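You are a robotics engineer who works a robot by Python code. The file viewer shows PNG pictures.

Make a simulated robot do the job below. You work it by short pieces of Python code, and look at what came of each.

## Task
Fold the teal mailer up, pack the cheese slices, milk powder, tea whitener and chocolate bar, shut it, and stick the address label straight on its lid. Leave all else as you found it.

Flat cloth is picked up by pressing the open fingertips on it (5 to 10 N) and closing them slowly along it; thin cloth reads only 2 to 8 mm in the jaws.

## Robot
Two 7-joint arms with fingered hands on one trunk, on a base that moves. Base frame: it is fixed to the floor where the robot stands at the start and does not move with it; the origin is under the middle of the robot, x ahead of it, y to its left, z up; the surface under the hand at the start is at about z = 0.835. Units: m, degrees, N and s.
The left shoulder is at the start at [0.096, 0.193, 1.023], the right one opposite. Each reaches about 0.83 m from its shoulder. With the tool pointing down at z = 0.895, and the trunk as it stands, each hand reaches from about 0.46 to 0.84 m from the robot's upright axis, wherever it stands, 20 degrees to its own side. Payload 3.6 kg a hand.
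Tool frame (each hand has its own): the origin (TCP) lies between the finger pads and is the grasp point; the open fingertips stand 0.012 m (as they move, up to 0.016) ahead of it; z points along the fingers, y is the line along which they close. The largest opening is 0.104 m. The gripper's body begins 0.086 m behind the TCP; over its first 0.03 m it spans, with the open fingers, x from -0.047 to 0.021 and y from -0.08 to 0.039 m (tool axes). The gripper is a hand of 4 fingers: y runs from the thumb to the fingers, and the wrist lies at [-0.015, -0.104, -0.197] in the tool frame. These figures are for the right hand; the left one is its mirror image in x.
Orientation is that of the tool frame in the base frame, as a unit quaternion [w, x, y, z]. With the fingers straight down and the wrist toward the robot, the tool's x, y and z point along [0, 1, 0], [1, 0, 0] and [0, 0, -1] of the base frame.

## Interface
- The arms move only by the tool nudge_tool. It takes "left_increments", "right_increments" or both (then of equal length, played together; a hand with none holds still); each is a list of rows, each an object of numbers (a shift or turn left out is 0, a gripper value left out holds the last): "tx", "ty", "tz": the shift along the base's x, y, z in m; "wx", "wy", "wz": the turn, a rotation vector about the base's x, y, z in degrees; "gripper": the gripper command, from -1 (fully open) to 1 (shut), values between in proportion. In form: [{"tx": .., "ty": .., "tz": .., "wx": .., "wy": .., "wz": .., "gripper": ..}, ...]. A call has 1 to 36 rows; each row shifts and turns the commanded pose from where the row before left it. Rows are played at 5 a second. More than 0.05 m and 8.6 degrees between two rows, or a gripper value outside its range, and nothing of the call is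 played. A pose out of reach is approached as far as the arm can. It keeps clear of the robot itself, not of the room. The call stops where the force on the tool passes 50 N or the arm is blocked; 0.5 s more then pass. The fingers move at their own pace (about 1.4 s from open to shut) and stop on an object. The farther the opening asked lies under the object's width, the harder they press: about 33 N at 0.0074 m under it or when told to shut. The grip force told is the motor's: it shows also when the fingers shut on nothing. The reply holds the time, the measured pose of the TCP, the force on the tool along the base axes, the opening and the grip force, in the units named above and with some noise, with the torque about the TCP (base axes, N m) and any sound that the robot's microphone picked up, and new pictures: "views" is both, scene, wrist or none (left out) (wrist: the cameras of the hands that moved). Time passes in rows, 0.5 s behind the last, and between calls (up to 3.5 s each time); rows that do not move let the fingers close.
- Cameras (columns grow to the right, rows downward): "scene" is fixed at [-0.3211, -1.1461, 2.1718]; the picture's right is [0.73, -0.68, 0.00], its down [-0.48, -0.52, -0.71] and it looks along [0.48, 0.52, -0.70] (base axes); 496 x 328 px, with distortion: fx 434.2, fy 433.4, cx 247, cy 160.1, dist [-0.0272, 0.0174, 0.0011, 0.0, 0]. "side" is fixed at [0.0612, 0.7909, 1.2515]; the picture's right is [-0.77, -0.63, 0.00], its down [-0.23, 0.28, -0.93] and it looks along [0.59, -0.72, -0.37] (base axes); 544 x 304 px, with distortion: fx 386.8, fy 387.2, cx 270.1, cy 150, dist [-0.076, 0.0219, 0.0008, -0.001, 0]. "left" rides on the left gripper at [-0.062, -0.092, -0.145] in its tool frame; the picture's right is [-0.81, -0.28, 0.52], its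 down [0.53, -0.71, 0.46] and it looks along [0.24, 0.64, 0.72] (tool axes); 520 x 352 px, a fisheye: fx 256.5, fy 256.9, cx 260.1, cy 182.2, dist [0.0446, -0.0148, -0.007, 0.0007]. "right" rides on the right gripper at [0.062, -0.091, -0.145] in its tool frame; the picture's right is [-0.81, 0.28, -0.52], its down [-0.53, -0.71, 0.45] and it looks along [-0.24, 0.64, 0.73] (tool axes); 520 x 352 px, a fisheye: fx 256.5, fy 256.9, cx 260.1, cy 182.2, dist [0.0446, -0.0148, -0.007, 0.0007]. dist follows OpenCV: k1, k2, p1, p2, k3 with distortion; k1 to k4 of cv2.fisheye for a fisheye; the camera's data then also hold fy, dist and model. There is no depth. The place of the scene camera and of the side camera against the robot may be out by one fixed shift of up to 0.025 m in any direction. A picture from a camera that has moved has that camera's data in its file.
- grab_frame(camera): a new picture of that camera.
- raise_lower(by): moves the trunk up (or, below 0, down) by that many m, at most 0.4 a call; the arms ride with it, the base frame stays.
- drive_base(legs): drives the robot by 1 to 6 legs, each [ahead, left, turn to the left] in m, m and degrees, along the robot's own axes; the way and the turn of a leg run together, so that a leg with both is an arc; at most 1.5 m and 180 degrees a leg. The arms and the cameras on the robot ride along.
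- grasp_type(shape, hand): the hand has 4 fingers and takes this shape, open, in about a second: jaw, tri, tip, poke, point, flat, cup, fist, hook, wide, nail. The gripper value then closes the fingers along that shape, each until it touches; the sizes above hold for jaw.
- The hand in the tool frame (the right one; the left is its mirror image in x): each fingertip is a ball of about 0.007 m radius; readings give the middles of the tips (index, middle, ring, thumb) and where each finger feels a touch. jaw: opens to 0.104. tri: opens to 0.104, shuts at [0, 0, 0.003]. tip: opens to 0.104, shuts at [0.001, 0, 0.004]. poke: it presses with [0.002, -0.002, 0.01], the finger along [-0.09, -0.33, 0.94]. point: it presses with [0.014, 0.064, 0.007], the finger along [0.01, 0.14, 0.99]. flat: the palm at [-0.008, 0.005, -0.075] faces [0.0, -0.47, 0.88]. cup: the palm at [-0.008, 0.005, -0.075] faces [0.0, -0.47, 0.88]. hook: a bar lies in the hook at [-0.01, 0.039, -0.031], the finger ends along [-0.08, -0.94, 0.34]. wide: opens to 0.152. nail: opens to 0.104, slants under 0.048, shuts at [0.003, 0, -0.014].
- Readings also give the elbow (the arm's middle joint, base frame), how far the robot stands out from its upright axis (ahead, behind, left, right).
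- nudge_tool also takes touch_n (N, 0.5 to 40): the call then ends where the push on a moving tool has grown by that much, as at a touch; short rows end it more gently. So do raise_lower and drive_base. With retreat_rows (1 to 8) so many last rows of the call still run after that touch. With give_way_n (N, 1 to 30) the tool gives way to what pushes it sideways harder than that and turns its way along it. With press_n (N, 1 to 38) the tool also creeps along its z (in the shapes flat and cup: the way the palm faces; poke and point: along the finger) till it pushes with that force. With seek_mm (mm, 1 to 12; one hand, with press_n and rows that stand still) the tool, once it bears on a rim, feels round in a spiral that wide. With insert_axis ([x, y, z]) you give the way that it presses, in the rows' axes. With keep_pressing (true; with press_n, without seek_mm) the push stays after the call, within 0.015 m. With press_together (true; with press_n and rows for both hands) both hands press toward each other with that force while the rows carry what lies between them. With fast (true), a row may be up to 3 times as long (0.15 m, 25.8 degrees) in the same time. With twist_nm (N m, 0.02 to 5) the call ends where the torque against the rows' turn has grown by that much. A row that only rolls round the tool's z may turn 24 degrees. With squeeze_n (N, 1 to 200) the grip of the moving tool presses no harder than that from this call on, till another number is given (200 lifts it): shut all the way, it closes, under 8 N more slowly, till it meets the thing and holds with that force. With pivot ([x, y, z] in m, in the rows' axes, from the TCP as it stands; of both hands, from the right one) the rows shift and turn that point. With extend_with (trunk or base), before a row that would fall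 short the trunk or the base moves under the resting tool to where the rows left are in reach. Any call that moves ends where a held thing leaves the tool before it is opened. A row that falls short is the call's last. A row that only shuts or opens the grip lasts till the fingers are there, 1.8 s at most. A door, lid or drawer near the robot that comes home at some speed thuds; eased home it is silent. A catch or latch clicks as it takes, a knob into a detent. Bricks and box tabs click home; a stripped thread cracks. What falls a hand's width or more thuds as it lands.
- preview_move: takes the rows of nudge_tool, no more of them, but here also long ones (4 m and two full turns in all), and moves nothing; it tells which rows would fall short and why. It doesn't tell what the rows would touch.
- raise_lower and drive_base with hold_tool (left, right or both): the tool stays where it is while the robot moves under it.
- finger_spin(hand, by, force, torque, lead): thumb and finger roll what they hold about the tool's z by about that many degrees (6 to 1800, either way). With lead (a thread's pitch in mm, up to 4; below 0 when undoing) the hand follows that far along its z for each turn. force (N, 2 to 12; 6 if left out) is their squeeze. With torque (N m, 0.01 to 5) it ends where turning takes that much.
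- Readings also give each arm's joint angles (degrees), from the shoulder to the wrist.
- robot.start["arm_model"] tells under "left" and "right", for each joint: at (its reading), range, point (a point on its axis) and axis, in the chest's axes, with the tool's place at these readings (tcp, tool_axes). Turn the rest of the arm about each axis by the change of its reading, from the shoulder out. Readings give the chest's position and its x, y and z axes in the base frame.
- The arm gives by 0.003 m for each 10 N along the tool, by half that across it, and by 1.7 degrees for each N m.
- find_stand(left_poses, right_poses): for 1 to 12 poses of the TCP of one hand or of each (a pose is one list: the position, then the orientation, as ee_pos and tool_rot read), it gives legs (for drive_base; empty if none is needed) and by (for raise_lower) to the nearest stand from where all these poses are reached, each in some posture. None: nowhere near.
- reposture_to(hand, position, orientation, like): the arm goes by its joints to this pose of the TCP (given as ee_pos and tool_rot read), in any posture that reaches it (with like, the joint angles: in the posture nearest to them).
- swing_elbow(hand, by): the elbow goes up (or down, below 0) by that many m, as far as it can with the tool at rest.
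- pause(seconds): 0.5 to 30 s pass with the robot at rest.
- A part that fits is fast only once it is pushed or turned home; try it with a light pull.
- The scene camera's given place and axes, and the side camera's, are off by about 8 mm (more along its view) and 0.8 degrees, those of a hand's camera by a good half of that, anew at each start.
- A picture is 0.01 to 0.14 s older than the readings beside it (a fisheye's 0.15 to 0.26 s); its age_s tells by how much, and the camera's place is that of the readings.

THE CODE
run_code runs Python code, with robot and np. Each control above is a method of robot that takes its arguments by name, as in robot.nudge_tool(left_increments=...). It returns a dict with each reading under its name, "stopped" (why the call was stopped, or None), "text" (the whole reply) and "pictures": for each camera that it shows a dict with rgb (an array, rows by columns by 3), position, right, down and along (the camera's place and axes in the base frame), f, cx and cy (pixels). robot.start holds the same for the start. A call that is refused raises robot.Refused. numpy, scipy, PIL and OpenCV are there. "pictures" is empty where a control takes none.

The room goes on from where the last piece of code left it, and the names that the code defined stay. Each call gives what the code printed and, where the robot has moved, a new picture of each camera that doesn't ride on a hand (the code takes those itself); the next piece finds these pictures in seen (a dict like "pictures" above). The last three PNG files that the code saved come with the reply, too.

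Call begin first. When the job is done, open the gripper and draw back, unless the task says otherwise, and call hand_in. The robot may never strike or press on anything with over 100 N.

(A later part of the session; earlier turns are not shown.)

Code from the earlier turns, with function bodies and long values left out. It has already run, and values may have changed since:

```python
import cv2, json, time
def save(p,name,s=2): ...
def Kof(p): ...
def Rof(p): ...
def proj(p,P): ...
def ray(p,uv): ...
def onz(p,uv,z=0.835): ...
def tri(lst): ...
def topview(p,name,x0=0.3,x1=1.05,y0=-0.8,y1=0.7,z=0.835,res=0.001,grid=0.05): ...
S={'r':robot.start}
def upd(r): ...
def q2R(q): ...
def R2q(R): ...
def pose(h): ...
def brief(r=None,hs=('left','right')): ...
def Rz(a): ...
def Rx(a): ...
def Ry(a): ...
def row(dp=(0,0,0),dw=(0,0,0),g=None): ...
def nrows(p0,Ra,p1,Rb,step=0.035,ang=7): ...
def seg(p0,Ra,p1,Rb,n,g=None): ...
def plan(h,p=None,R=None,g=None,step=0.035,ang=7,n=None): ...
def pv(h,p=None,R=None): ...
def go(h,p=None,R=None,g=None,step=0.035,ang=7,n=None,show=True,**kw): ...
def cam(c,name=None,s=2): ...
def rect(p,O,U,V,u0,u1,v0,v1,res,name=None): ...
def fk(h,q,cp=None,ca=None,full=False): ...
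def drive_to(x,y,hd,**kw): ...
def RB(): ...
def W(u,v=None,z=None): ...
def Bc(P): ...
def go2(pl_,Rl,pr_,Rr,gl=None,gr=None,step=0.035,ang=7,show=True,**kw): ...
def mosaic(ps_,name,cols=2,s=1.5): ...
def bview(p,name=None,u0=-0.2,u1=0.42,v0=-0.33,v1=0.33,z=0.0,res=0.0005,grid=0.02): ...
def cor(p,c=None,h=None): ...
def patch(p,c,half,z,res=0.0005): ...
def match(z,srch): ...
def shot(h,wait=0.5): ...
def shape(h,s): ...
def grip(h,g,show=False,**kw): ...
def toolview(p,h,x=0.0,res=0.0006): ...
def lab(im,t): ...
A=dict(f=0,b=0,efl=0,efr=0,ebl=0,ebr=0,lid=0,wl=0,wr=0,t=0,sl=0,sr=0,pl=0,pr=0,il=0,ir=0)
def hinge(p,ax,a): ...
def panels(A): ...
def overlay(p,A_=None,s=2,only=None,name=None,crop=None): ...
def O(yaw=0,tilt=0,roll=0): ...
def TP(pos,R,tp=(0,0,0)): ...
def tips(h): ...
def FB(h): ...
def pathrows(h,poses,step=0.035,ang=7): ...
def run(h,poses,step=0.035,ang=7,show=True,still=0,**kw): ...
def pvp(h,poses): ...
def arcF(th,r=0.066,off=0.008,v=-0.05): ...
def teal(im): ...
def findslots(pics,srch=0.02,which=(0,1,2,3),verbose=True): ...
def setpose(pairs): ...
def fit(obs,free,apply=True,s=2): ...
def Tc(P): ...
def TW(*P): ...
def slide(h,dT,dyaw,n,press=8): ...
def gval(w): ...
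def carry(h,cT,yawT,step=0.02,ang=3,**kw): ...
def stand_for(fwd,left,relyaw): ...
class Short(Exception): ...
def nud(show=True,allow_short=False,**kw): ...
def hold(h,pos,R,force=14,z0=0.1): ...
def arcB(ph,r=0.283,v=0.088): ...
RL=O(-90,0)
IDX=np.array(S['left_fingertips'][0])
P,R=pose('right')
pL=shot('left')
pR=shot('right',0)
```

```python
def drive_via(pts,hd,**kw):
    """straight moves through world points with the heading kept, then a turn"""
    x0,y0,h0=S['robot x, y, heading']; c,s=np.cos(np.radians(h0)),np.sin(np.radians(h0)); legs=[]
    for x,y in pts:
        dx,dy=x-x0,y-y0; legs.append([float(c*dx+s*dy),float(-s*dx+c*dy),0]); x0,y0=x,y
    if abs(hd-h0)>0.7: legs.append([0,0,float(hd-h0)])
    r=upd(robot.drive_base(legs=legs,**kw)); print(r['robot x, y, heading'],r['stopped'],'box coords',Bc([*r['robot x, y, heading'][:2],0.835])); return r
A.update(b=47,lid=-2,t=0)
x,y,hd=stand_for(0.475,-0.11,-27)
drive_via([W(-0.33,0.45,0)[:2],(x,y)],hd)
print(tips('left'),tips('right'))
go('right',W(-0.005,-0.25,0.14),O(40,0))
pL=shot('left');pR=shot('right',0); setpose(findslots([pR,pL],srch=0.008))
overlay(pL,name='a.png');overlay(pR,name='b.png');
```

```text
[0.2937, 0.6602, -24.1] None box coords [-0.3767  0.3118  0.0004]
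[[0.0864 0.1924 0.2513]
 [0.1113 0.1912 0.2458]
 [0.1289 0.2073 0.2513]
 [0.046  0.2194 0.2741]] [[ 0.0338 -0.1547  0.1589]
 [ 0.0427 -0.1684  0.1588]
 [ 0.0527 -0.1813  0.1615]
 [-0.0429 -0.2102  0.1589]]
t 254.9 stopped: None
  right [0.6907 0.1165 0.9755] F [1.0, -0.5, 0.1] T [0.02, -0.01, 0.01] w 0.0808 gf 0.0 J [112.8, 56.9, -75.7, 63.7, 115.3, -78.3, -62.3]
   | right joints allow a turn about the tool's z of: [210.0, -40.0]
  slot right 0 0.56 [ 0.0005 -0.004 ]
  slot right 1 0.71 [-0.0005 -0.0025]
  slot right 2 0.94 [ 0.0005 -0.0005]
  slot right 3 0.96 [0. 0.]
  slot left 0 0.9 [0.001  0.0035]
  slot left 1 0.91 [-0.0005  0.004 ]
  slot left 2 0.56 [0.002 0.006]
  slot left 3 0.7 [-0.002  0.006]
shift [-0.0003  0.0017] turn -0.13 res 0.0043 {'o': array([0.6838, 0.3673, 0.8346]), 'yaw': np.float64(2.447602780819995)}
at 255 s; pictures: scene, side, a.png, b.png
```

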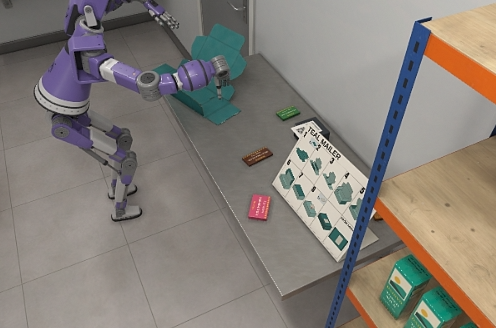

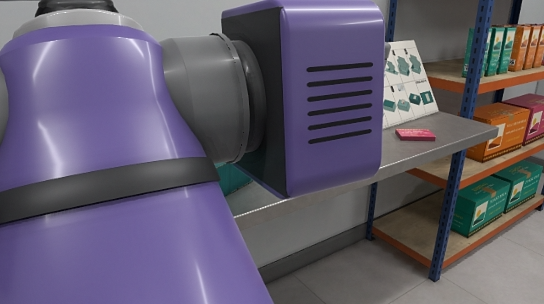

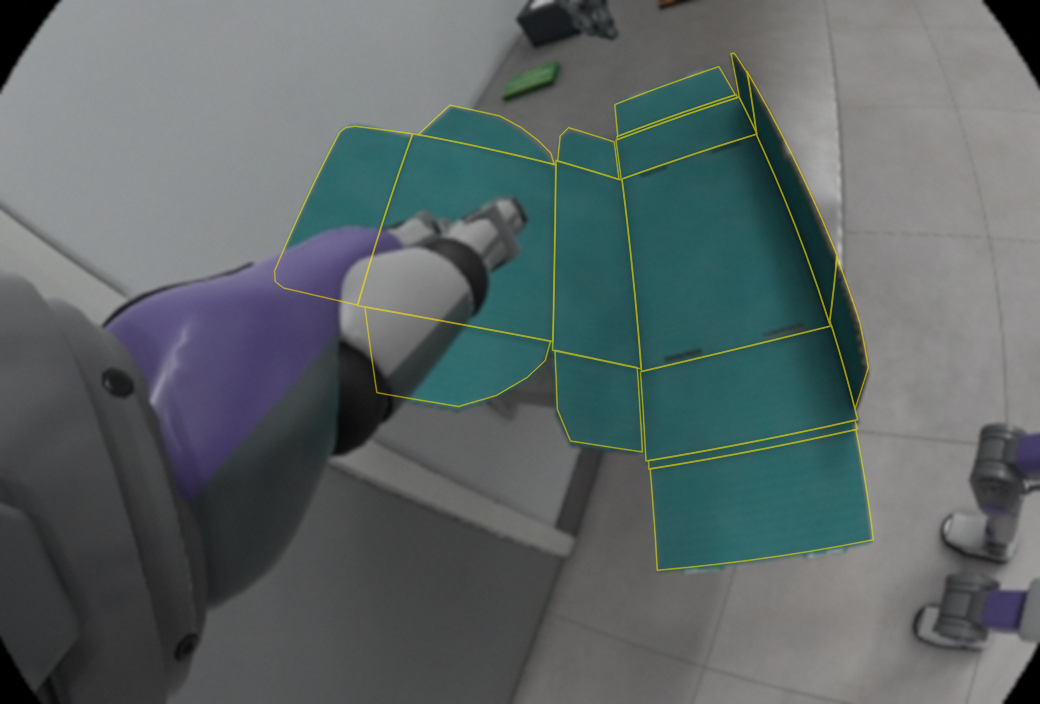

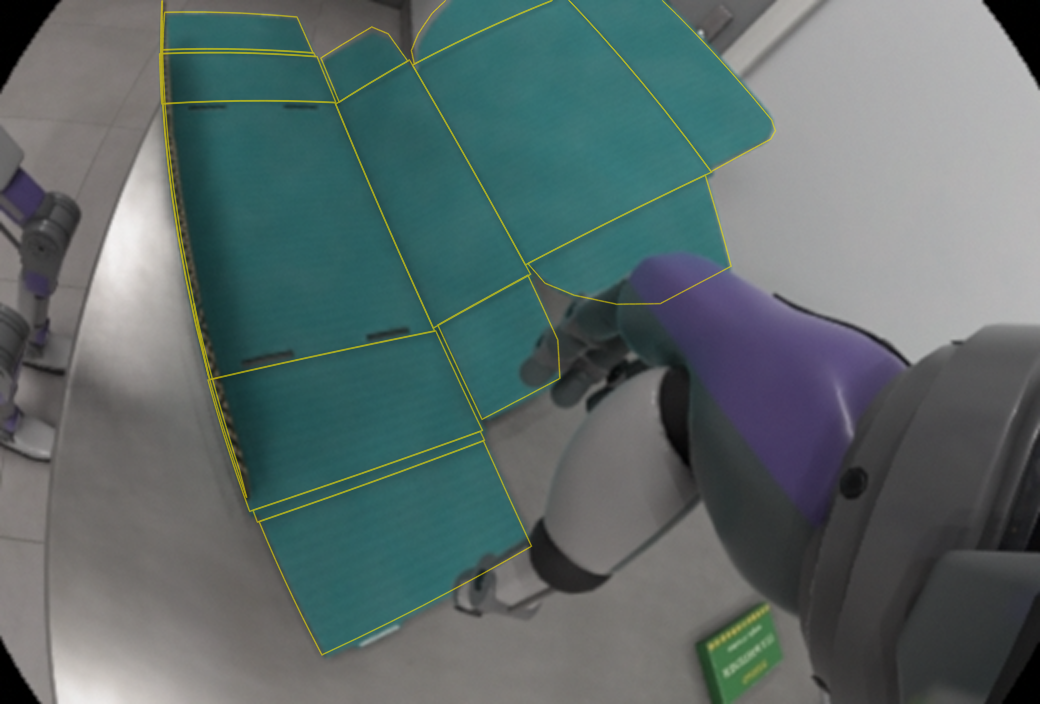

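```python
hold('right',(0.0,-0.255),O(40,0),force=16)
pvp('left',[(TP((0.22,0.2,0.23),RL,IDX),RL),(TP(arcB(35,v=0.17),RL,IDX),RL),(TP(arcB(35,v=0.089),RL,IDX),RL)]+[(TP(arcB(t,v=0.089),RL,IDX),RL) for t in range(40,141,10)])
run('left',[(TP((0.22,0.2,0.23),RL,IDX),RL),(TP(arcB(36,v=0.17),RL,IDX),RL)],show=False)
run('left',[(TP(arcB(36,v=0.089),RL,IDX),RL)],step=0.012,touch_n=3)
run('left',[(TP(arcB(t,v=0.089),RL,IDX),RL) for t in range(40,111,5)],step=0.025)
pL=shot('left');pR=shot('right',0)
overlay(pL,dict(A,b=100,lid=15,t=4),name='a.png');overlay(pR,dict(A,b=100,lid=15,t=4),name='b.png');
```

```text
STOP stopped in row 5 (right hand): the force on the tool changed by as much as was asked; the commanded pose now lies on the row's line, as far along as the tool got
t 260.2 stopped: None
  right [0.6942 0.1122 0.8492] F [-3.3, 1.3, 15.7] T [0.33, -0.46, 0.19] w 0.079 gf 0.1 J [99.3, 53.0, -76.2, 56.2, 117.9, -67.4, -74.4]
   | right_touch: [-, [-0.0082, 0.0474, 0.0121], -, [0.0031, -0.0536, 0.0094]]
   | right joints allow a turn about the tool's z of: [200.0, -20.0]
[[ 0.0316 -0.221   0.0116]
 [ 0.0432 -0.2335  0.0117]
 [ 0.0539 -0.2447  0.0147]
 [-0.0375 -0.2869  0.0102]]
left left hand would fall short: row 13, 14 (row 13: joint 4 at its end (1 is at the shoulder); short by 0.014 m and 0.0 degrees; no clear posture reaches the last pose from here; it does with the base 0.0 m ahead and 0.1 to the left; it does with the tool turned by [15.0, 1.0, 0.0] degrees about the base axes; with extend_with the robot looks for a place from which the rows are in reach)
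t 266.9 stopped: None
  left [0.9943 0.5648 0.9782] F [0.7, 0.7, 0.3] T [0.02, -0.03, -0.03] w 0.0962 gf 0.0 J [106.7, 24.3, -43.3, 40.9, 80.3, -85.2, -54.4]
   | right_touch: [-, [-0.0079, 0.0496, 0.0118], -, [0.0043, -0.0543, 0.0102]]
   | left joints allow a turn about the tool's z of: [10.0, -150.0]
  tips [[0.3068, 0.088, 0.1676], [0.3295, 0.0778, 0.1622], [0.3518, 0.0862, 0.1677], [0.2791, 0.128, 0.1906]] FB [0.7 0.7 0.3]
t 270.4 stopped: None
  left [0.6706 0.551  1.0759] F [0.3, 0.0, 0.6] T [-0.07, 0.04, 0.04] w 0.0 gf 0.0 J [99.7, 39.3, -40.5, 129.9, 88.0, -93.0, 19.9]
   | left_touch: [[-0.0181, 0.0982, -0.0256], -, -, -]
   | right_touch: [-, [-0.0075, 0.0487, 0.0119], -, [0.0033, -0.0536, 0.0112]]
   | left joints allow a turn about the tool's z of: [190.0, -160.0]
  tips [[-0.0173, 0.0861, 0.2697], [0.0057, 0.078, 0.2607], [0.028, 0.0865, 0.2662], [-0.0447, 0.1283, 0.2888]] FB [ 0.3 -0.   0.6]
at 271 s; pictures: scene, side, a.png, b.png
```

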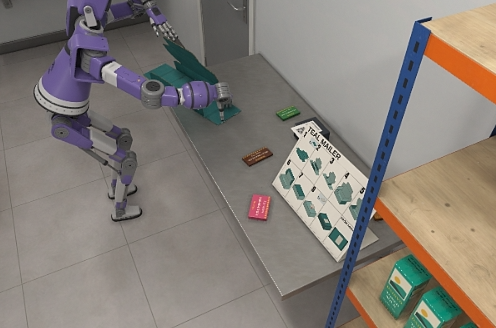

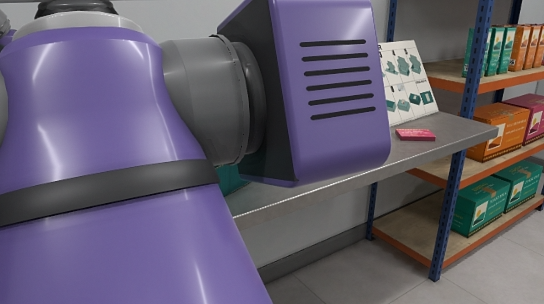

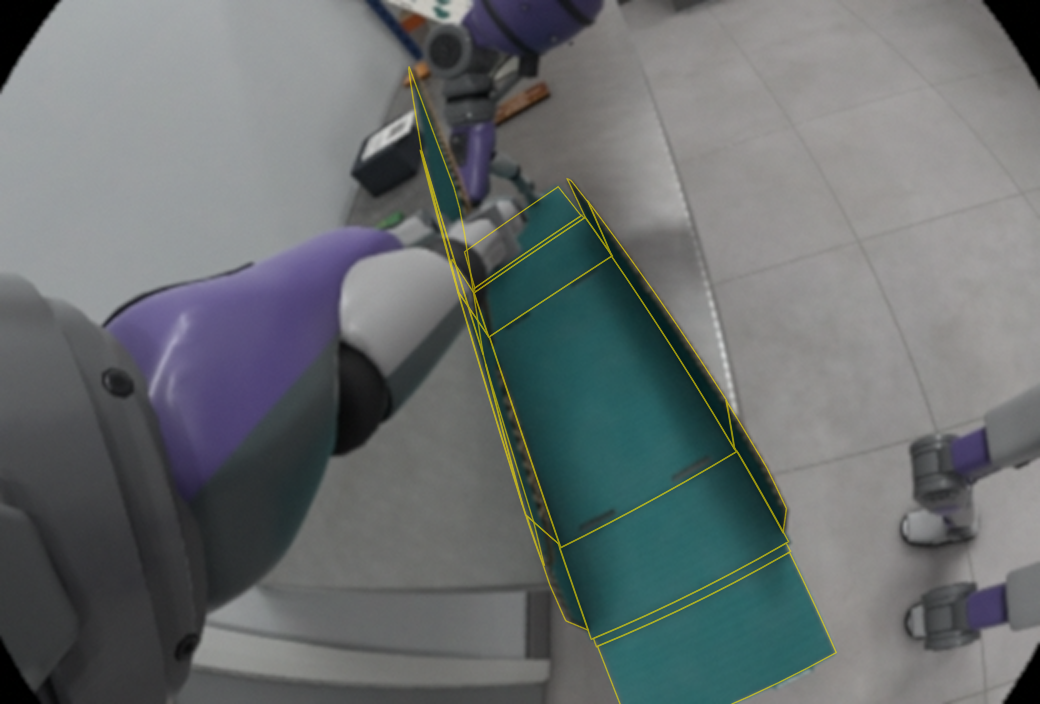

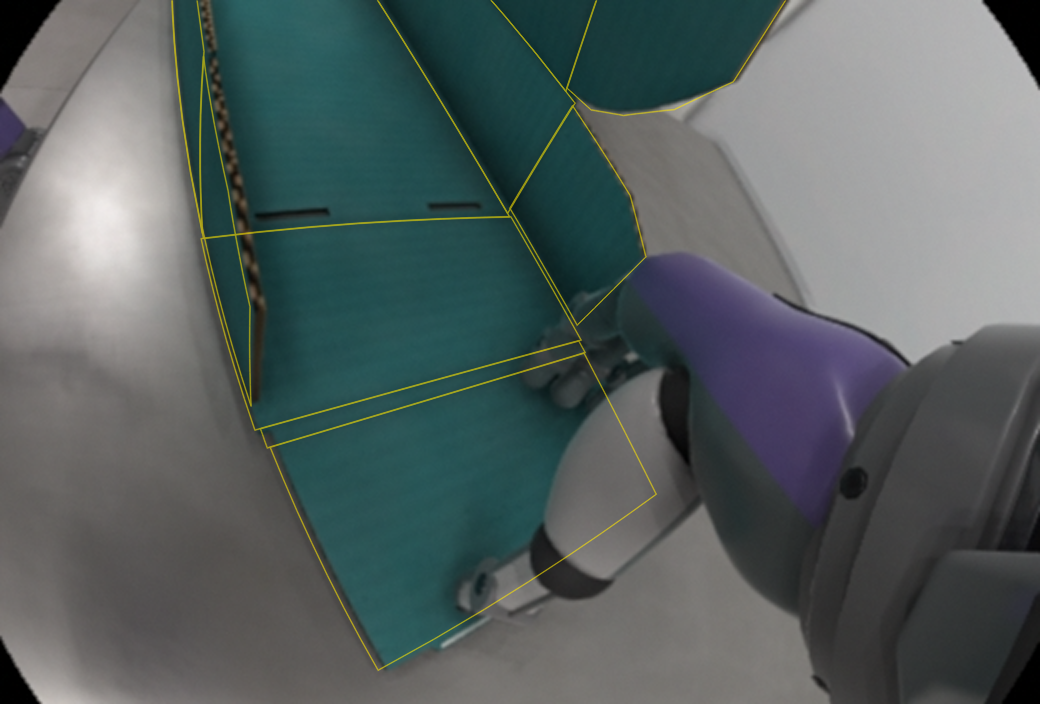

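```python
def RLy(t): return O(-90-max(0,t-110)*0.8,0)
P=[(TP(arcB(t,v=0.089),RLy(t),IDX),RLy(t)) for t in (115,120,125,128,131)]
if pvp('left',P):
    run('left',P,step=0.02,still=8)
    pL=shot('left');pR=shot('right',0)
    overlay(pR,dict(A,b=120,lid=15,t=4),name='a.png')
    run('left',[(TP(arcB(t,v=0.089),RLy(t),IDX),RLy(t)) for t in range(125,75,-5)],step=0.025,still=8)
    pL=shot('left');pR=shot('right',0)
    overlay(pL,dict(A,b=90,lid=0,t=0),name='b.png');overlay(pR,dict(A,b=90,lid=0,t=0),name='c.png');
```

```text
left every row is in reach
t 274.0 stopped: None
  left [0.6086 0.5413 1.0246] F [0.7, 0.6, 0.2] T [-0.05, 0.06, 0.03] w 0.0 gf 0.0 J [92.5, 36.0, -44.9, 136.7, 87.0, -88.9, 11.2]
   | left_touch: [[-0.0171, 0.0983, -0.0222], -, -, -]
   | right_touch: [-, [-0.0078, 0.0477, 0.0126], -, [0.004, -0.053, 0.0105]]
   | left joints allow a turn about the tool's z of: [200.0, -20.0]
  tips [[-0.1076, 0.0863, 0.2167], [-0.0879, 0.0722, 0.2088], [-0.0642, 0.0739, 0.2145], [-0.1219, 0.1348, 0.2368]] FB [0.7 0.6 0.2]
t 278.6 stopped: None
  left [0.8174 0.5577 1.0878] F [-0.2, -0.2, -0.5] T [0.02, 0.0, 0.01] w 0.0 gf 0.0 J [102.2, 38.6, -39.5, 98.9, 88.4, -94.1, -9.9]
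   | right_touch: [-, [-0.0081, 0.0478, 0.0116], -, [0.0031, -0.0542, 0.0101]]
   | left joints allow a turn about the tool's z of: [110.0, -200.0]
  tips [[0.1301, 0.0887, 0.2786], [0.1514, 0.0783, 0.2726], [0.1737, 0.0865, 0.2781], [0.1016, 0.1292, 0.3007]] FB [-0.2 -0.2 -0.5]
at 279 s; pictures: scene, side, a.png, b.png, c.png
```

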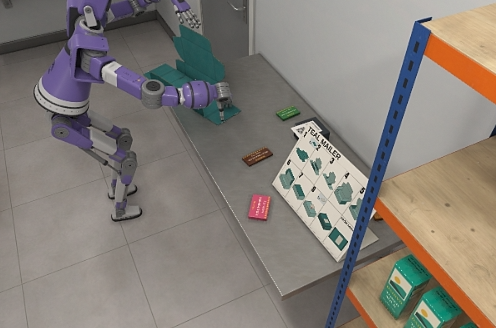

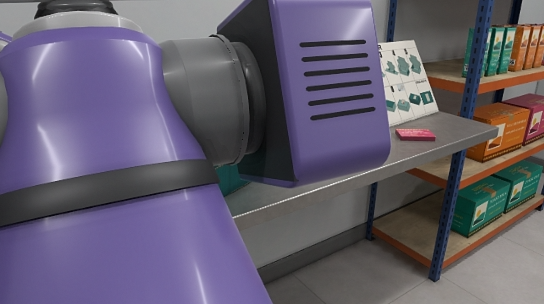

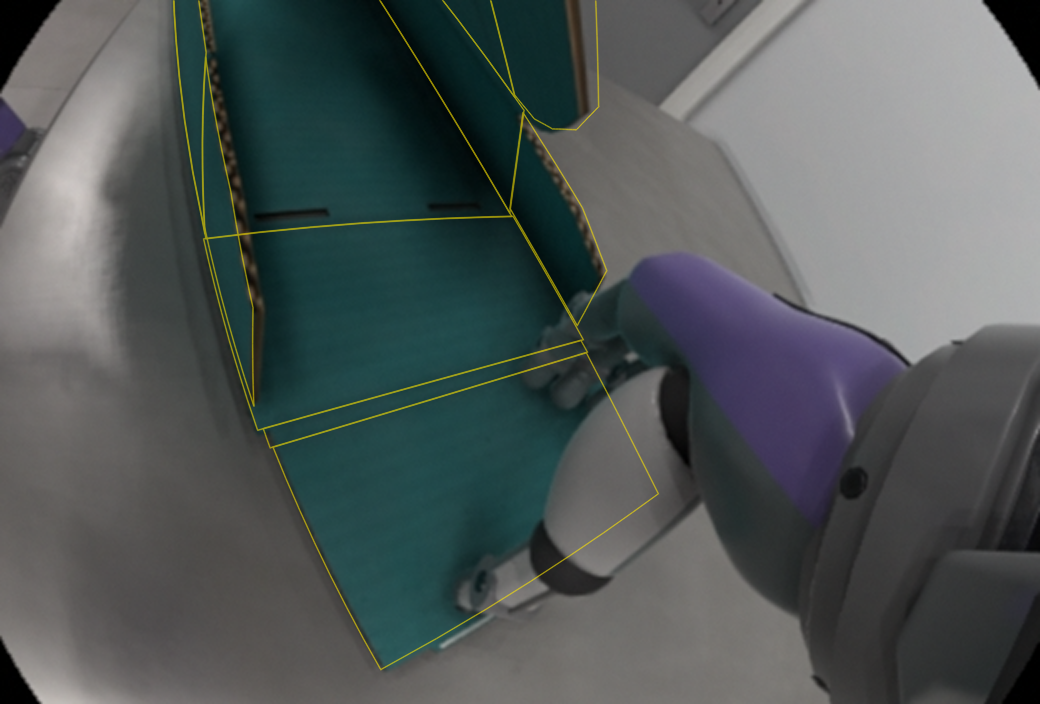

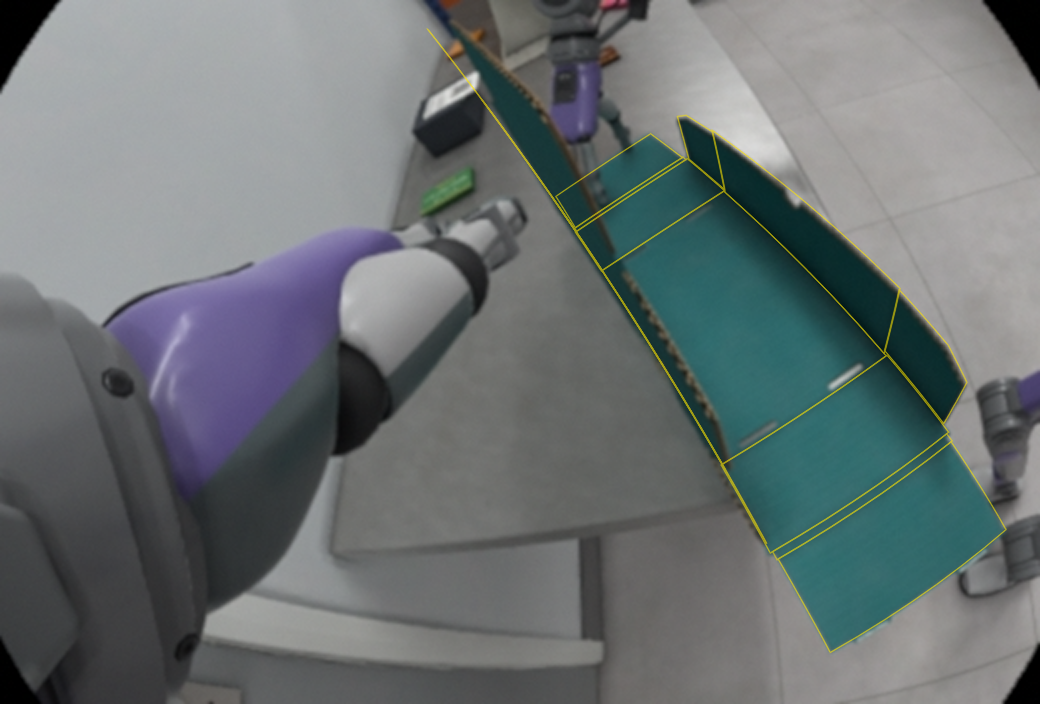

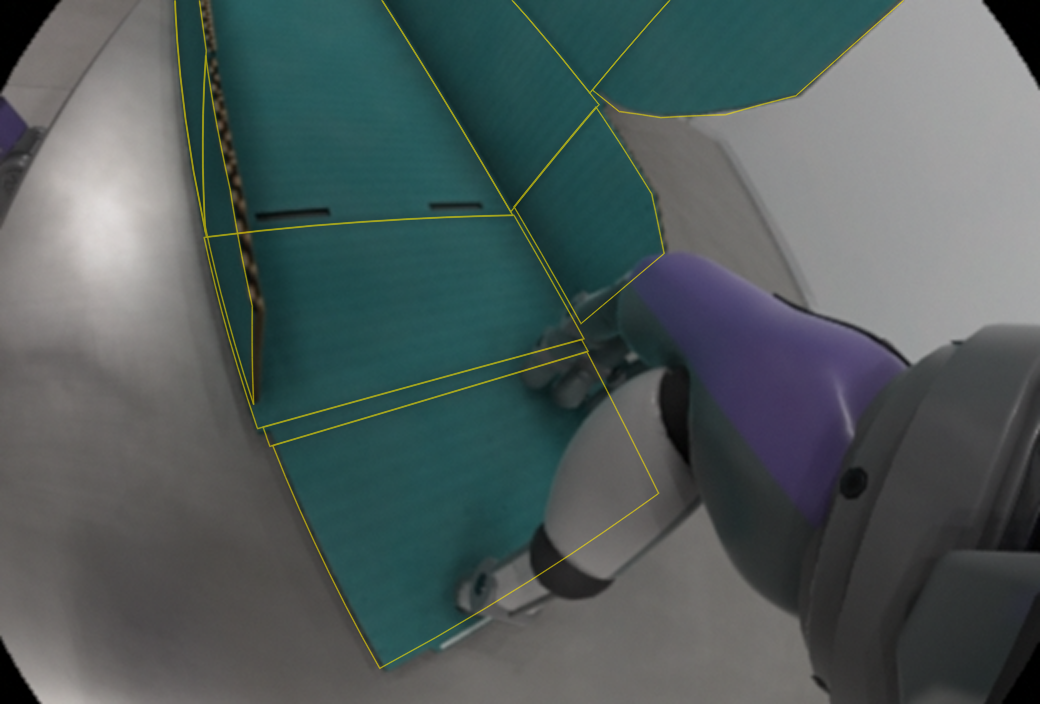

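```python
A.update(b=88,lid=7,t=0)
pR0,pL0=pR,pL
upd(robot.pause(seconds=25)); pL=shot('left');pR=shot('right',0)
overlay(pL,name='a.png');overlay(pR,name='b.png')
mosaic([cv2.absdiff(pL['rgb'],pL0['rgb'])*3,cv2.absdiff(pR['rgb'],pR0['rgb'])*3],'c.png')
```

```text
at 305 s; pictures: scene, side, a.png, b.png, c.png
```

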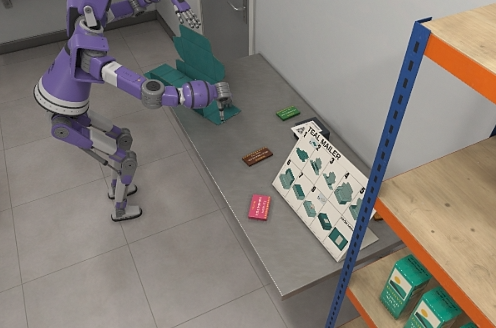

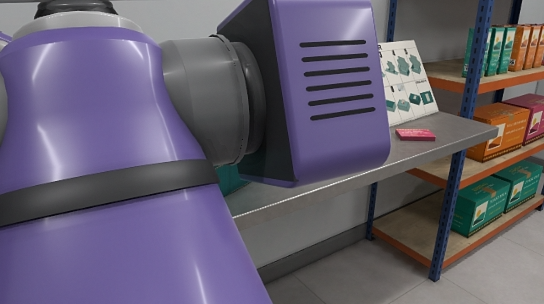

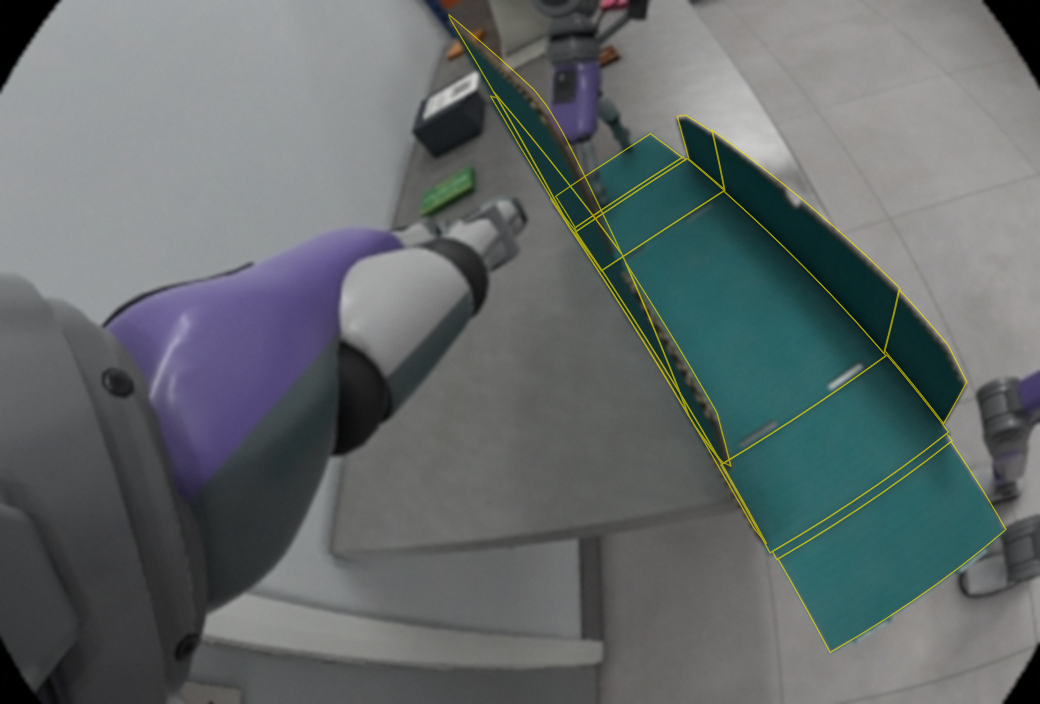

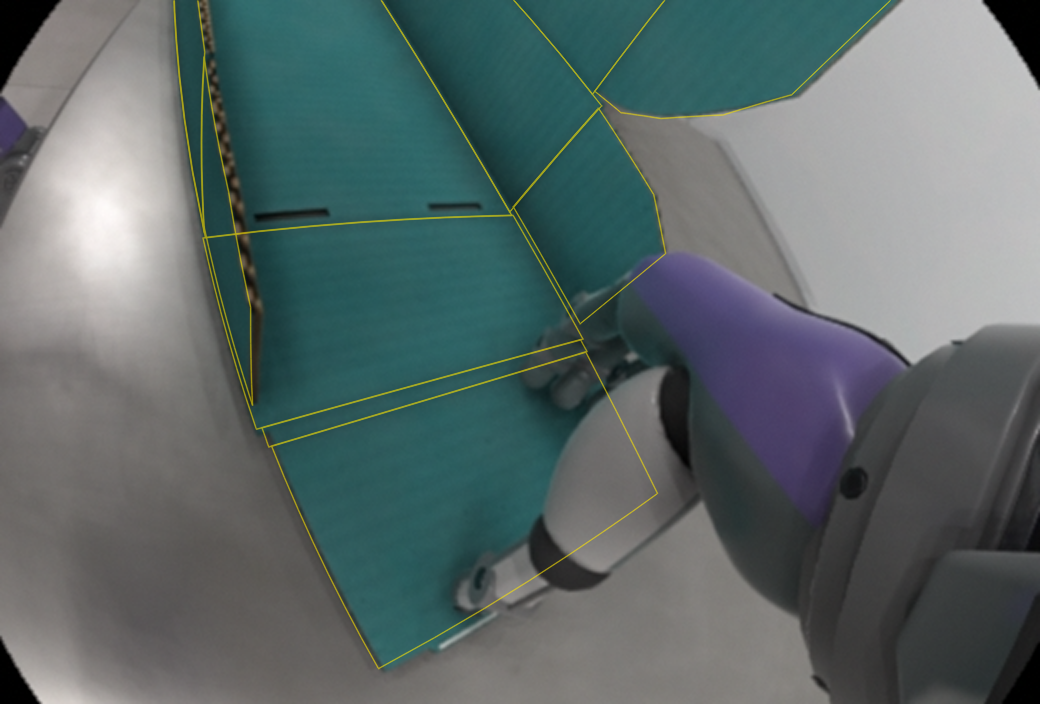

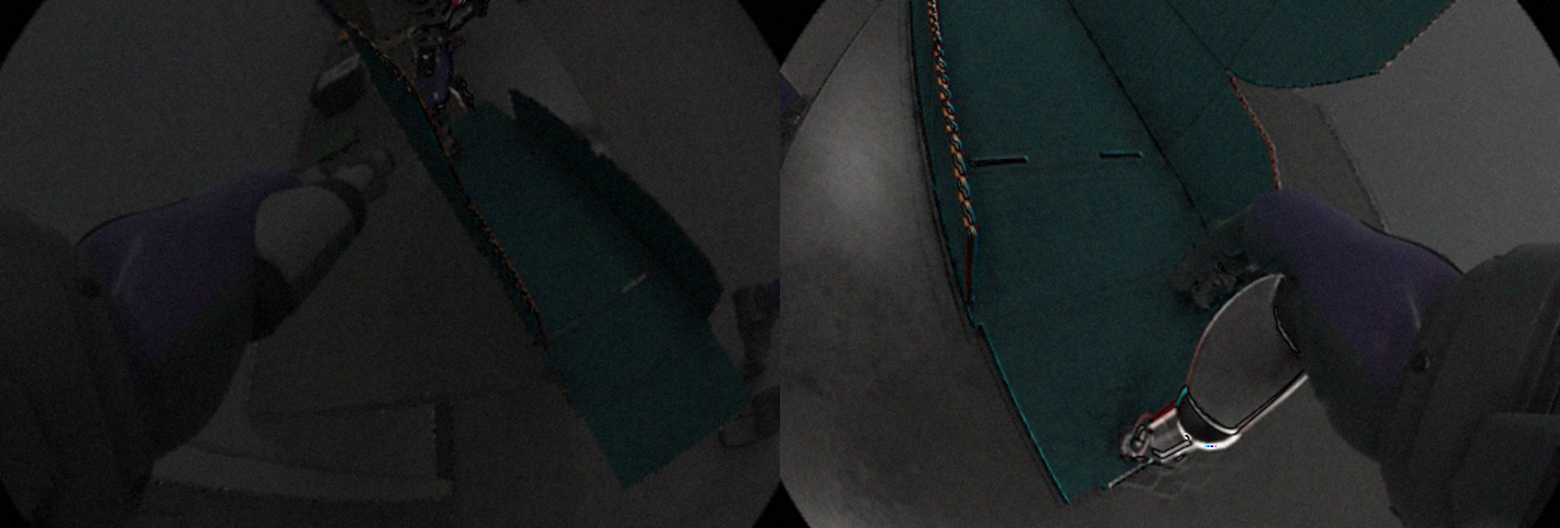

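```python
A.update(b=88,lid=6,t=0,f=84)
run('left',[(TP((0.13,0.22,0.28),RL,IDX),RL),(W(0.0,0.30,0.2),O(-60,10))],show=False)
shape('left','point')
P,R=pose('right'); run('right',[(P+[0,0,0.125],R),(W(-0.01,-0.02,0.14),O(50,0))],show=False)
pL=shot('left');pR=shot('right',0); setpose(findslots([pR,pL],srch=0.008))
hold('right',(-0.003,-0.03),O(55,0),force=16)
PT=np.array(S['left_fingertips'][0]); print(S['left_fingertips'])
def earpt(al,front,s,r=0.06,off=0.009,z=0.045,lean=None):
    a=np.radians(al); d=1 if front else -1
    hu=(-0.081-z*np.tan(np.radians(90-(lean or A['f'])))) if front else (0.081+z*np.tan(np.radians(90-(lean or A['b']))))
    return np.array([hu+d*(r*np.sin(a)-off*np.cos(a)), s*(0.1255+r*np.cos(a)+off*np.sin(a)), z])
def earF(al,s,tp,**k): R=O(-s*(40+45*max(al,0)/120),20); return (TP(earpt(al,True,s,**k),R,tp),R)
def earB(al,s,tp,**k): R=O(-s*(100-20*max(al,0)/120),20); return (TP(earpt(al,False,s,**k),R,tp),R)
def up(pr,dz): return (pr[0]+[0,0,dz],pr[1])
pvp('left',[up(earF(-20,1,PT),0.08)]+[earF(a,1,PT) for a in range(-20,125,10)])
pvp('left',[up(earB(-20,1,PT),0.08)]+[earB(a,1,PT) for a in range(-20,125,10)])
overlay(shot('left'),name='a.png');overlay(shot('right',0),name='b.png');
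```

```text
t 306.7 stopped: None
  left [0.7095 0.6722 1.0523] F [-0.6, -0.4, 0.1] T [0.03, 0.01, -0.03] w 0.0 gf 0.0 J [72.2, 80.0, -19.7, 143.9, 90.1, -68.4, 20.6]
   | left hand out of reach, approached as far as the arm can: row 8 (row 8: joint 4 at its end (1 is at the shoulder); short by 0.012 m and 2.0 degrees)
   | right_touch: [-, [-0.0083, 0.0473, 0.012], -, [0.0034, -0.0546, 0.0114]]
   | left joints allow a turn about the tool's z of: [210.0, 0.0]
Traceback (most recent call last):
  File "code39", line 3, in <module>
    run('left',[(TP((0.13,0.22,0.28),RL,IDX),RL),(W(0.0,0.30,0.2),O(-60,10))],show=False)
    ~~~^^^^^^^^^^^^^^^^^^^^^^^^^^^^^^^^^^^^^^^^^^^^^^^^^^^^^^^^^^^^^^^^^^^^^^^^^^^^^^^^^^
  File "code17", line 46, in run
    r=nud(show=False,**{h+'_increments':rows[:36]},**kw); rows=rows[36:]
  File "code31", line 7, in nud
    if bad and not allow_short: raise Short()
                                ^^^^^^^^^^^^^
Short
at 307 s; pictures: scene, side
```

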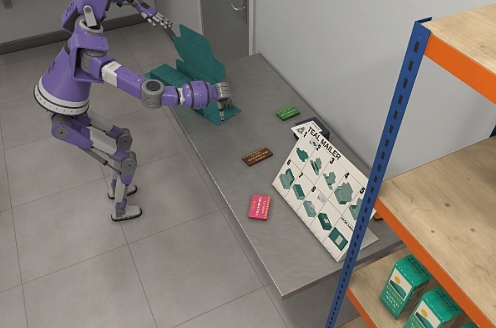

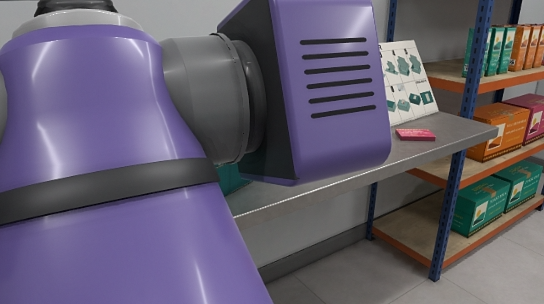

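```python
run('left',[(W(0.12,0.32,0.17),O(-90,15))],show=False)
shape('left','point')
P,R=pose('right'); run('right',[(P+[0,0,0.125],R),(W(-0.01,-0.02,0.14),O(50,0))],show=False)
pL=shot('left');pR=shot('right',0); setpose(findslots([pR,pL],srch=0.008))
hold('right',(-0.003,-0.04),O(55,0),force=16)
PT=np.array(S['left_fingertips'][0]); print(S['left_fingertips'])
def earpt(al,front,s,r=0.06,off=0.009,z=0.045,lean=None):
    a=np.radians(al); d=1 if front else -1
    hu=(-0.081-z*np.tan(np.radians(90-(lean or A['f'])))) if front else (0.081+z*np.tan(np.radians(90-(lean or A['b']))))
    return np.array([hu+d*(r*np.sin(a)-off*np.cos(a)), s*(0.1255+r*np.cos(a)+off*np.sin(a)), z])
def earF(al,s,tp,**k): R=O(-s*(40+45*max(al,0)/120),20); return (TP(earpt(al,True,s,**k),R,tp),R)
def earB(al,s,tp,**k): R=O(-s*(100-20*max(al,0)/120),20); return (TP(earpt(al,False,s,**k),R,tp),R)
def up(pr,dz): return (pr[0]+[0,0,dz],pr[1])
def off(pr,d): return (pr[0]+RB().apply(d),pr[1])
pvp('left',[off(earB(-20,1,PT),(0,0.06,0.02))]+[earB(a,1,PT) for a in range(-20,125,10)])
overlay(shot('left'),name='a.png');overlay(shot('right',0),name='b.png');
```

```text
slot right 0 0.91 [ 0.002  -0.0015]
  slot right 1 0.95 [ 0.     -0.0015]
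  slot right 2 0.96 [ 0.     -0.0025]
  slot left 0 0.84 [0.0025 0.001 ]
  slot left 1 0.85 [-0.0005  0.001 ]
  slot left 2 0.17 [0.007 0.006]
  slot left 3 0.44 [-0.007  0.002]
shift [ 0.0005 -0.0007] turn -0.27 res 0.0019 {'o': array([0.6842, 0.3667, 0.8346]), 'yaw': np.float64(2.174184154343903)}
STOP stopped in row 5 (right hand): the force on the tool changed by as much as was asked; the commanded pose now lies on the row's line, as far along as the tool got
t 317.8 stopped: None
  right [0.6837 0.3287 0.8487] F [-2.1, 0.4, 15.8] T [0.22, -0.24, 0.03] w 0.0813 gf 0.1 J [98.1, 55.0, -82.0, 99.3, 103.4, -54.3, -47.6]
   | right_touch: [-, [-0.0086, 0.0469, 0.0118], -, [0.004, -0.0526, 0.0112]]
   | right joints allow a turn about the tool's z of: [180.0, -150.0]
[[ 0.0198  0.0037  0.0111]
 [ 0.0335 -0.0063  0.0102]
 [ 0.0477 -0.0133  0.0141]
 [-0.029  -0.0775  0.0104]]
[[-0.013, 0.0632, 0.0002], [0.0098, -0.0069, -0.0572], [0.025, -0.0093, -0.0627], [-0.0177, 0.0308, -0.027]]
left every row is in reach
at 318 s; pictures: scene, side, a.png, b.png
```

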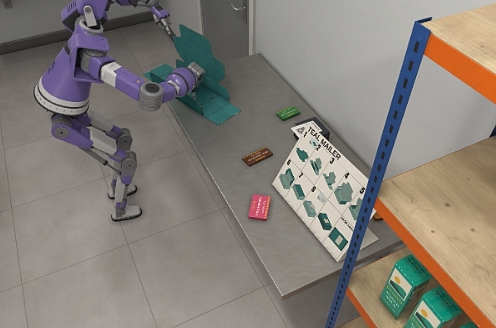

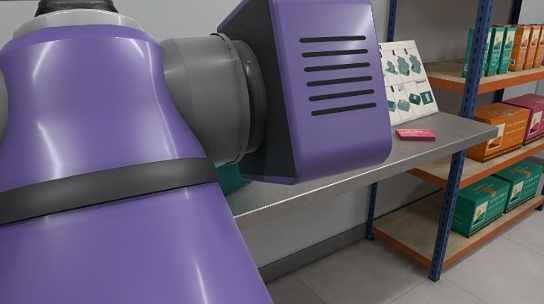

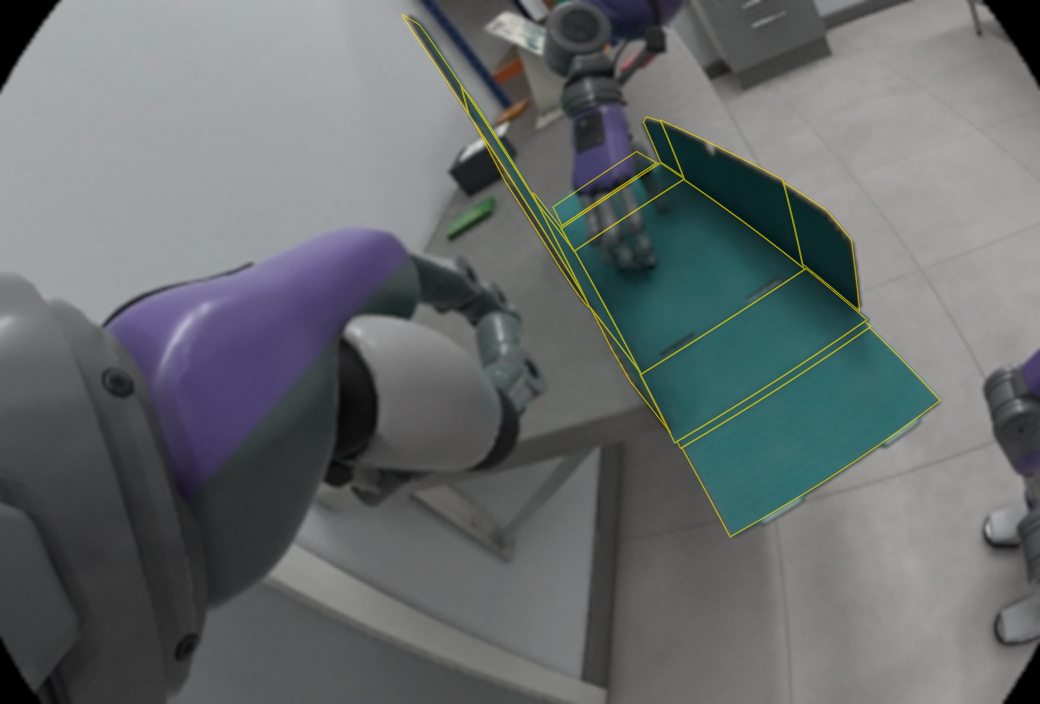

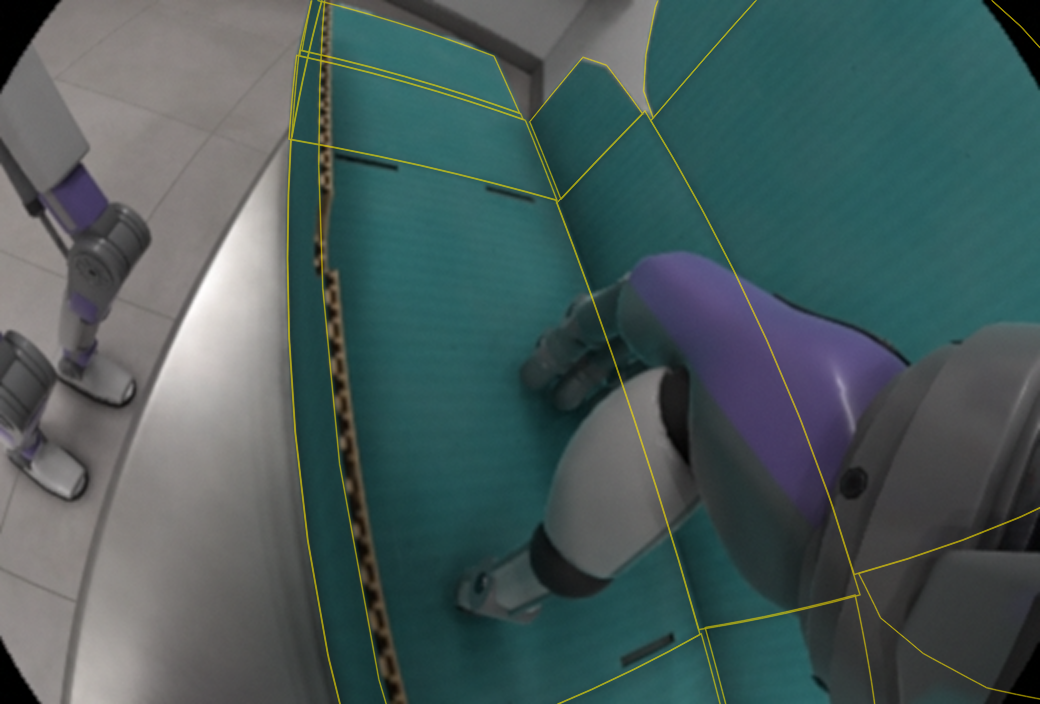

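```python
run('left',[off(earB(-15,1,PT),(0,0.06,0.02))],show=False)
run('left',[earB(-15,1,PT)],step=0.012,touch_n=3)
run('left',[earB(a,1,PT) for a in range(-10,61,10)],step=0.012,still=2)
overlay(shot('left'),dict(A,ebl=60),name='a.png');overlay(shot('right',0),dict(A,ebl=60),name='b.png');
```

```text
t 322.7 stopped: None
  left [0.8056 0.6075 0.8581] F [-0.2, 0.4, 0.2] T [0.01, -0.03, -0.02] w 0.0 gf 0.1 J [58.6, 54.3, -34.9, 100.2, 104.6, -57.7, -57.2]
   | right_touch: [-, [-0.008, 0.0486, 0.0122], -, [0.0036, -0.0536, 0.0109]]
   | left joints allow a turn about the tool's z of: [140.0, -190.0]
  tips [[0.107, 0.1797, 0.0446], [0.1444, 0.2597, 0.0751], [0.1601, 0.2611, 0.0795], [0.1093, 0.2196, 0.0592]] FB [-0.2  0.4  0.2]
t 325.8 stopped: None
  left [0.723  0.5906 0.8591] F [0.9, 0.1, 0.3] T [-0.07, 0.03, 0.04] w 0.0 gf 0.0 J [48.0, 62.6, -37.8, 124.5, 82.2, -38.2, -26.8]
   | left_touch: [[-0.0202, 0.0686, 0.0051], -, -, -]
   | right_touch: [-, [-0.0078, 0.0479, 0.0121], -, [0.003, -0.0551, 0.0107]]
   | left joints allow a turn about the tool's z of: [190.0, -110.0]
  tips [[0.0319, 0.1629, 0.046], [0.0573, 0.2485, 0.0758], [0.0725, 0.2526, 0.08], [0.0297, 0.2027, 0.0605]] FB [0.9 0.1 0.3]
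at 326 s; pictures: scene, side, a.png, b.png
```

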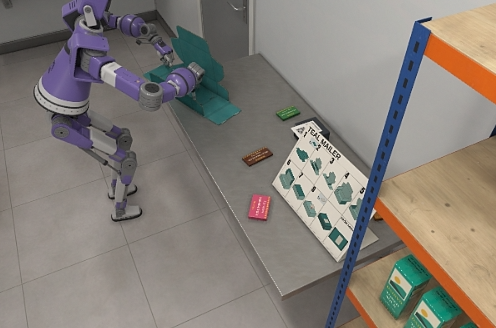

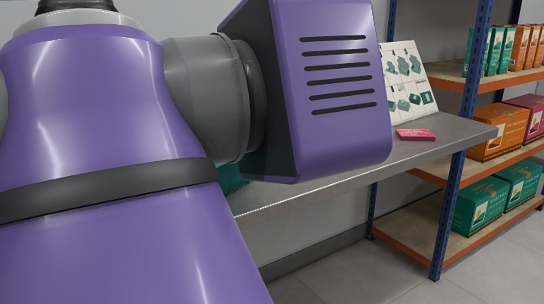

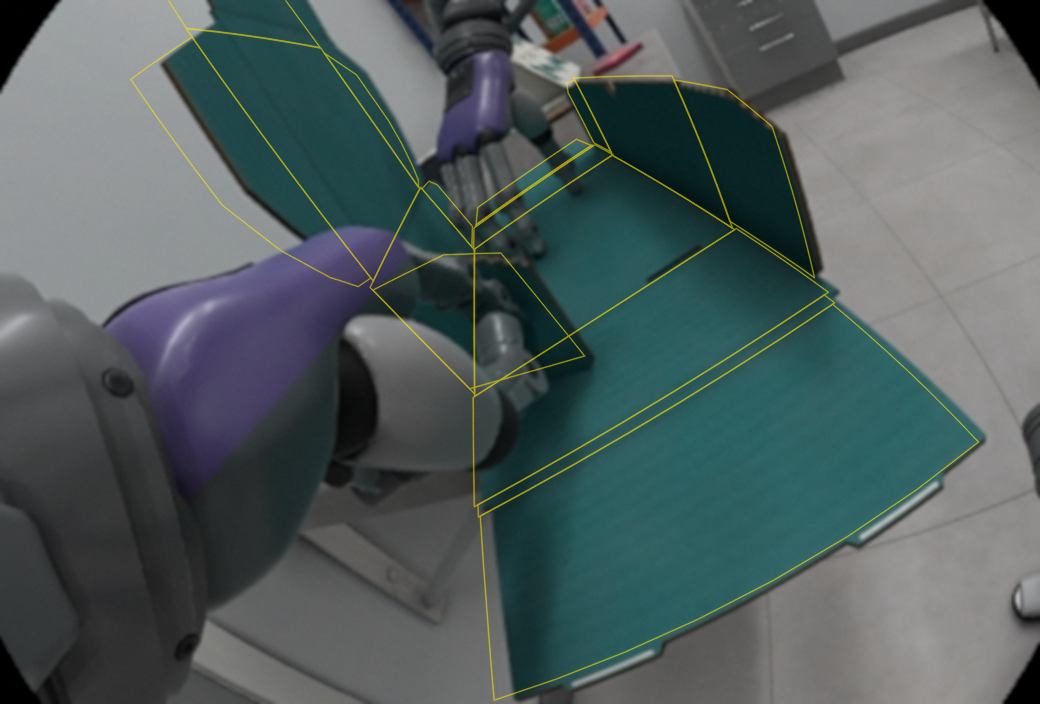

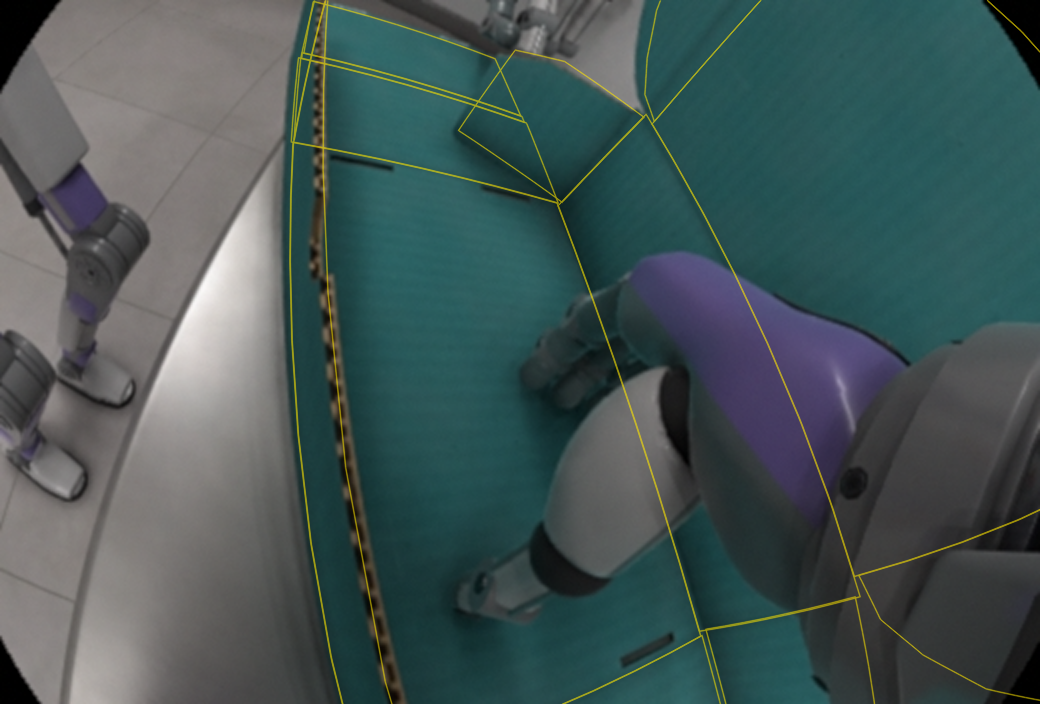

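```python
setpose(findslots([shot('right')],srch=0.006))
run('left',[earB(a,1,PT) for a in range(70,121,10)],step=0.012,still=6,touch_n=6)
overlay(shot('right'),dict(A,ebl=120),name='a.png')
run('left',[earB(a,1,PT) for a in range(110,69,-10)]+[off(earB(70,1,PT),(0,0.02,0.09))],step=0.015)
pL=shot('left');pR=shot('right',0)
overlay(pL,dict(A,ebl=90),name='b.png');overlay(pR,dict(A,ebl=90),name='c.png');
```

```text
slot right 0 0.8 [0.    0.001]
  slot right 1 0.44 [0.004 0.   ]
  slot right 2 0.97 [ 0.003  -0.0025]
shift [ 0.0015 -0.0013] turn 0.69 res 0.0018 {'o': array([0.6858, 0.3655, 0.8346]), 'yaw': np.float64(2.8686444418936783)}
t 331.9 stopped: None
  left [0.7065 0.5307 0.8591] F [1.1, 0.6, 0.8] T [-0.03, 0.0, -0.01] w 0.0958 gf 0.2 J [46.8, 48.3, -39.0, 130.4, 46.5, -47.5, 4.3]
   | left_touch: [[-0.0102, 0.0675, 0.0064], -, -, -]
   | right_touch: [-, [-0.0079, 0.0483, 0.0125], -, [0.0044, -0.054, 0.0098]]
   | left joints allow a turn about the tool's z of: [270.0, -120.0]
  tips [[0.0246, 0.105, 0.0446], [0.0339, 0.1915, 0.0758], [0.0481, 0.1983, 0.0801], [0.0151, 0.1415, 0.0605]] FB [1.1 0.5 0.8]
t 335.2 stopped: None
  left [0.714  0.6031 0.9459] F [0.5, 0.4, -1.1] T [-0.02, 0.0, -0.02] w 0.0961 gf 0.1 J [54.6, 70.4, -31.9, 135.0, 83.8, -42.9, -11.6]
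   | right_touch: [-, [-0.0076, 0.0474, 0.0118], -, [0.0026, -0.0545, 0.0111]]
   | left joints allow a turn about the tool's z of: [200.0, -20.0]
  tips [[0.0275, 0.1759, 0.1324], [0.049, 0.262, 0.1628], [0.0641, 0.2666, 0.1672], [0.023, 0.2155, 0.1471]] FB [ 0.5  0.4 -1.1]
at 336 s; pictures: scene, side, a.png, b.png, c.png
```

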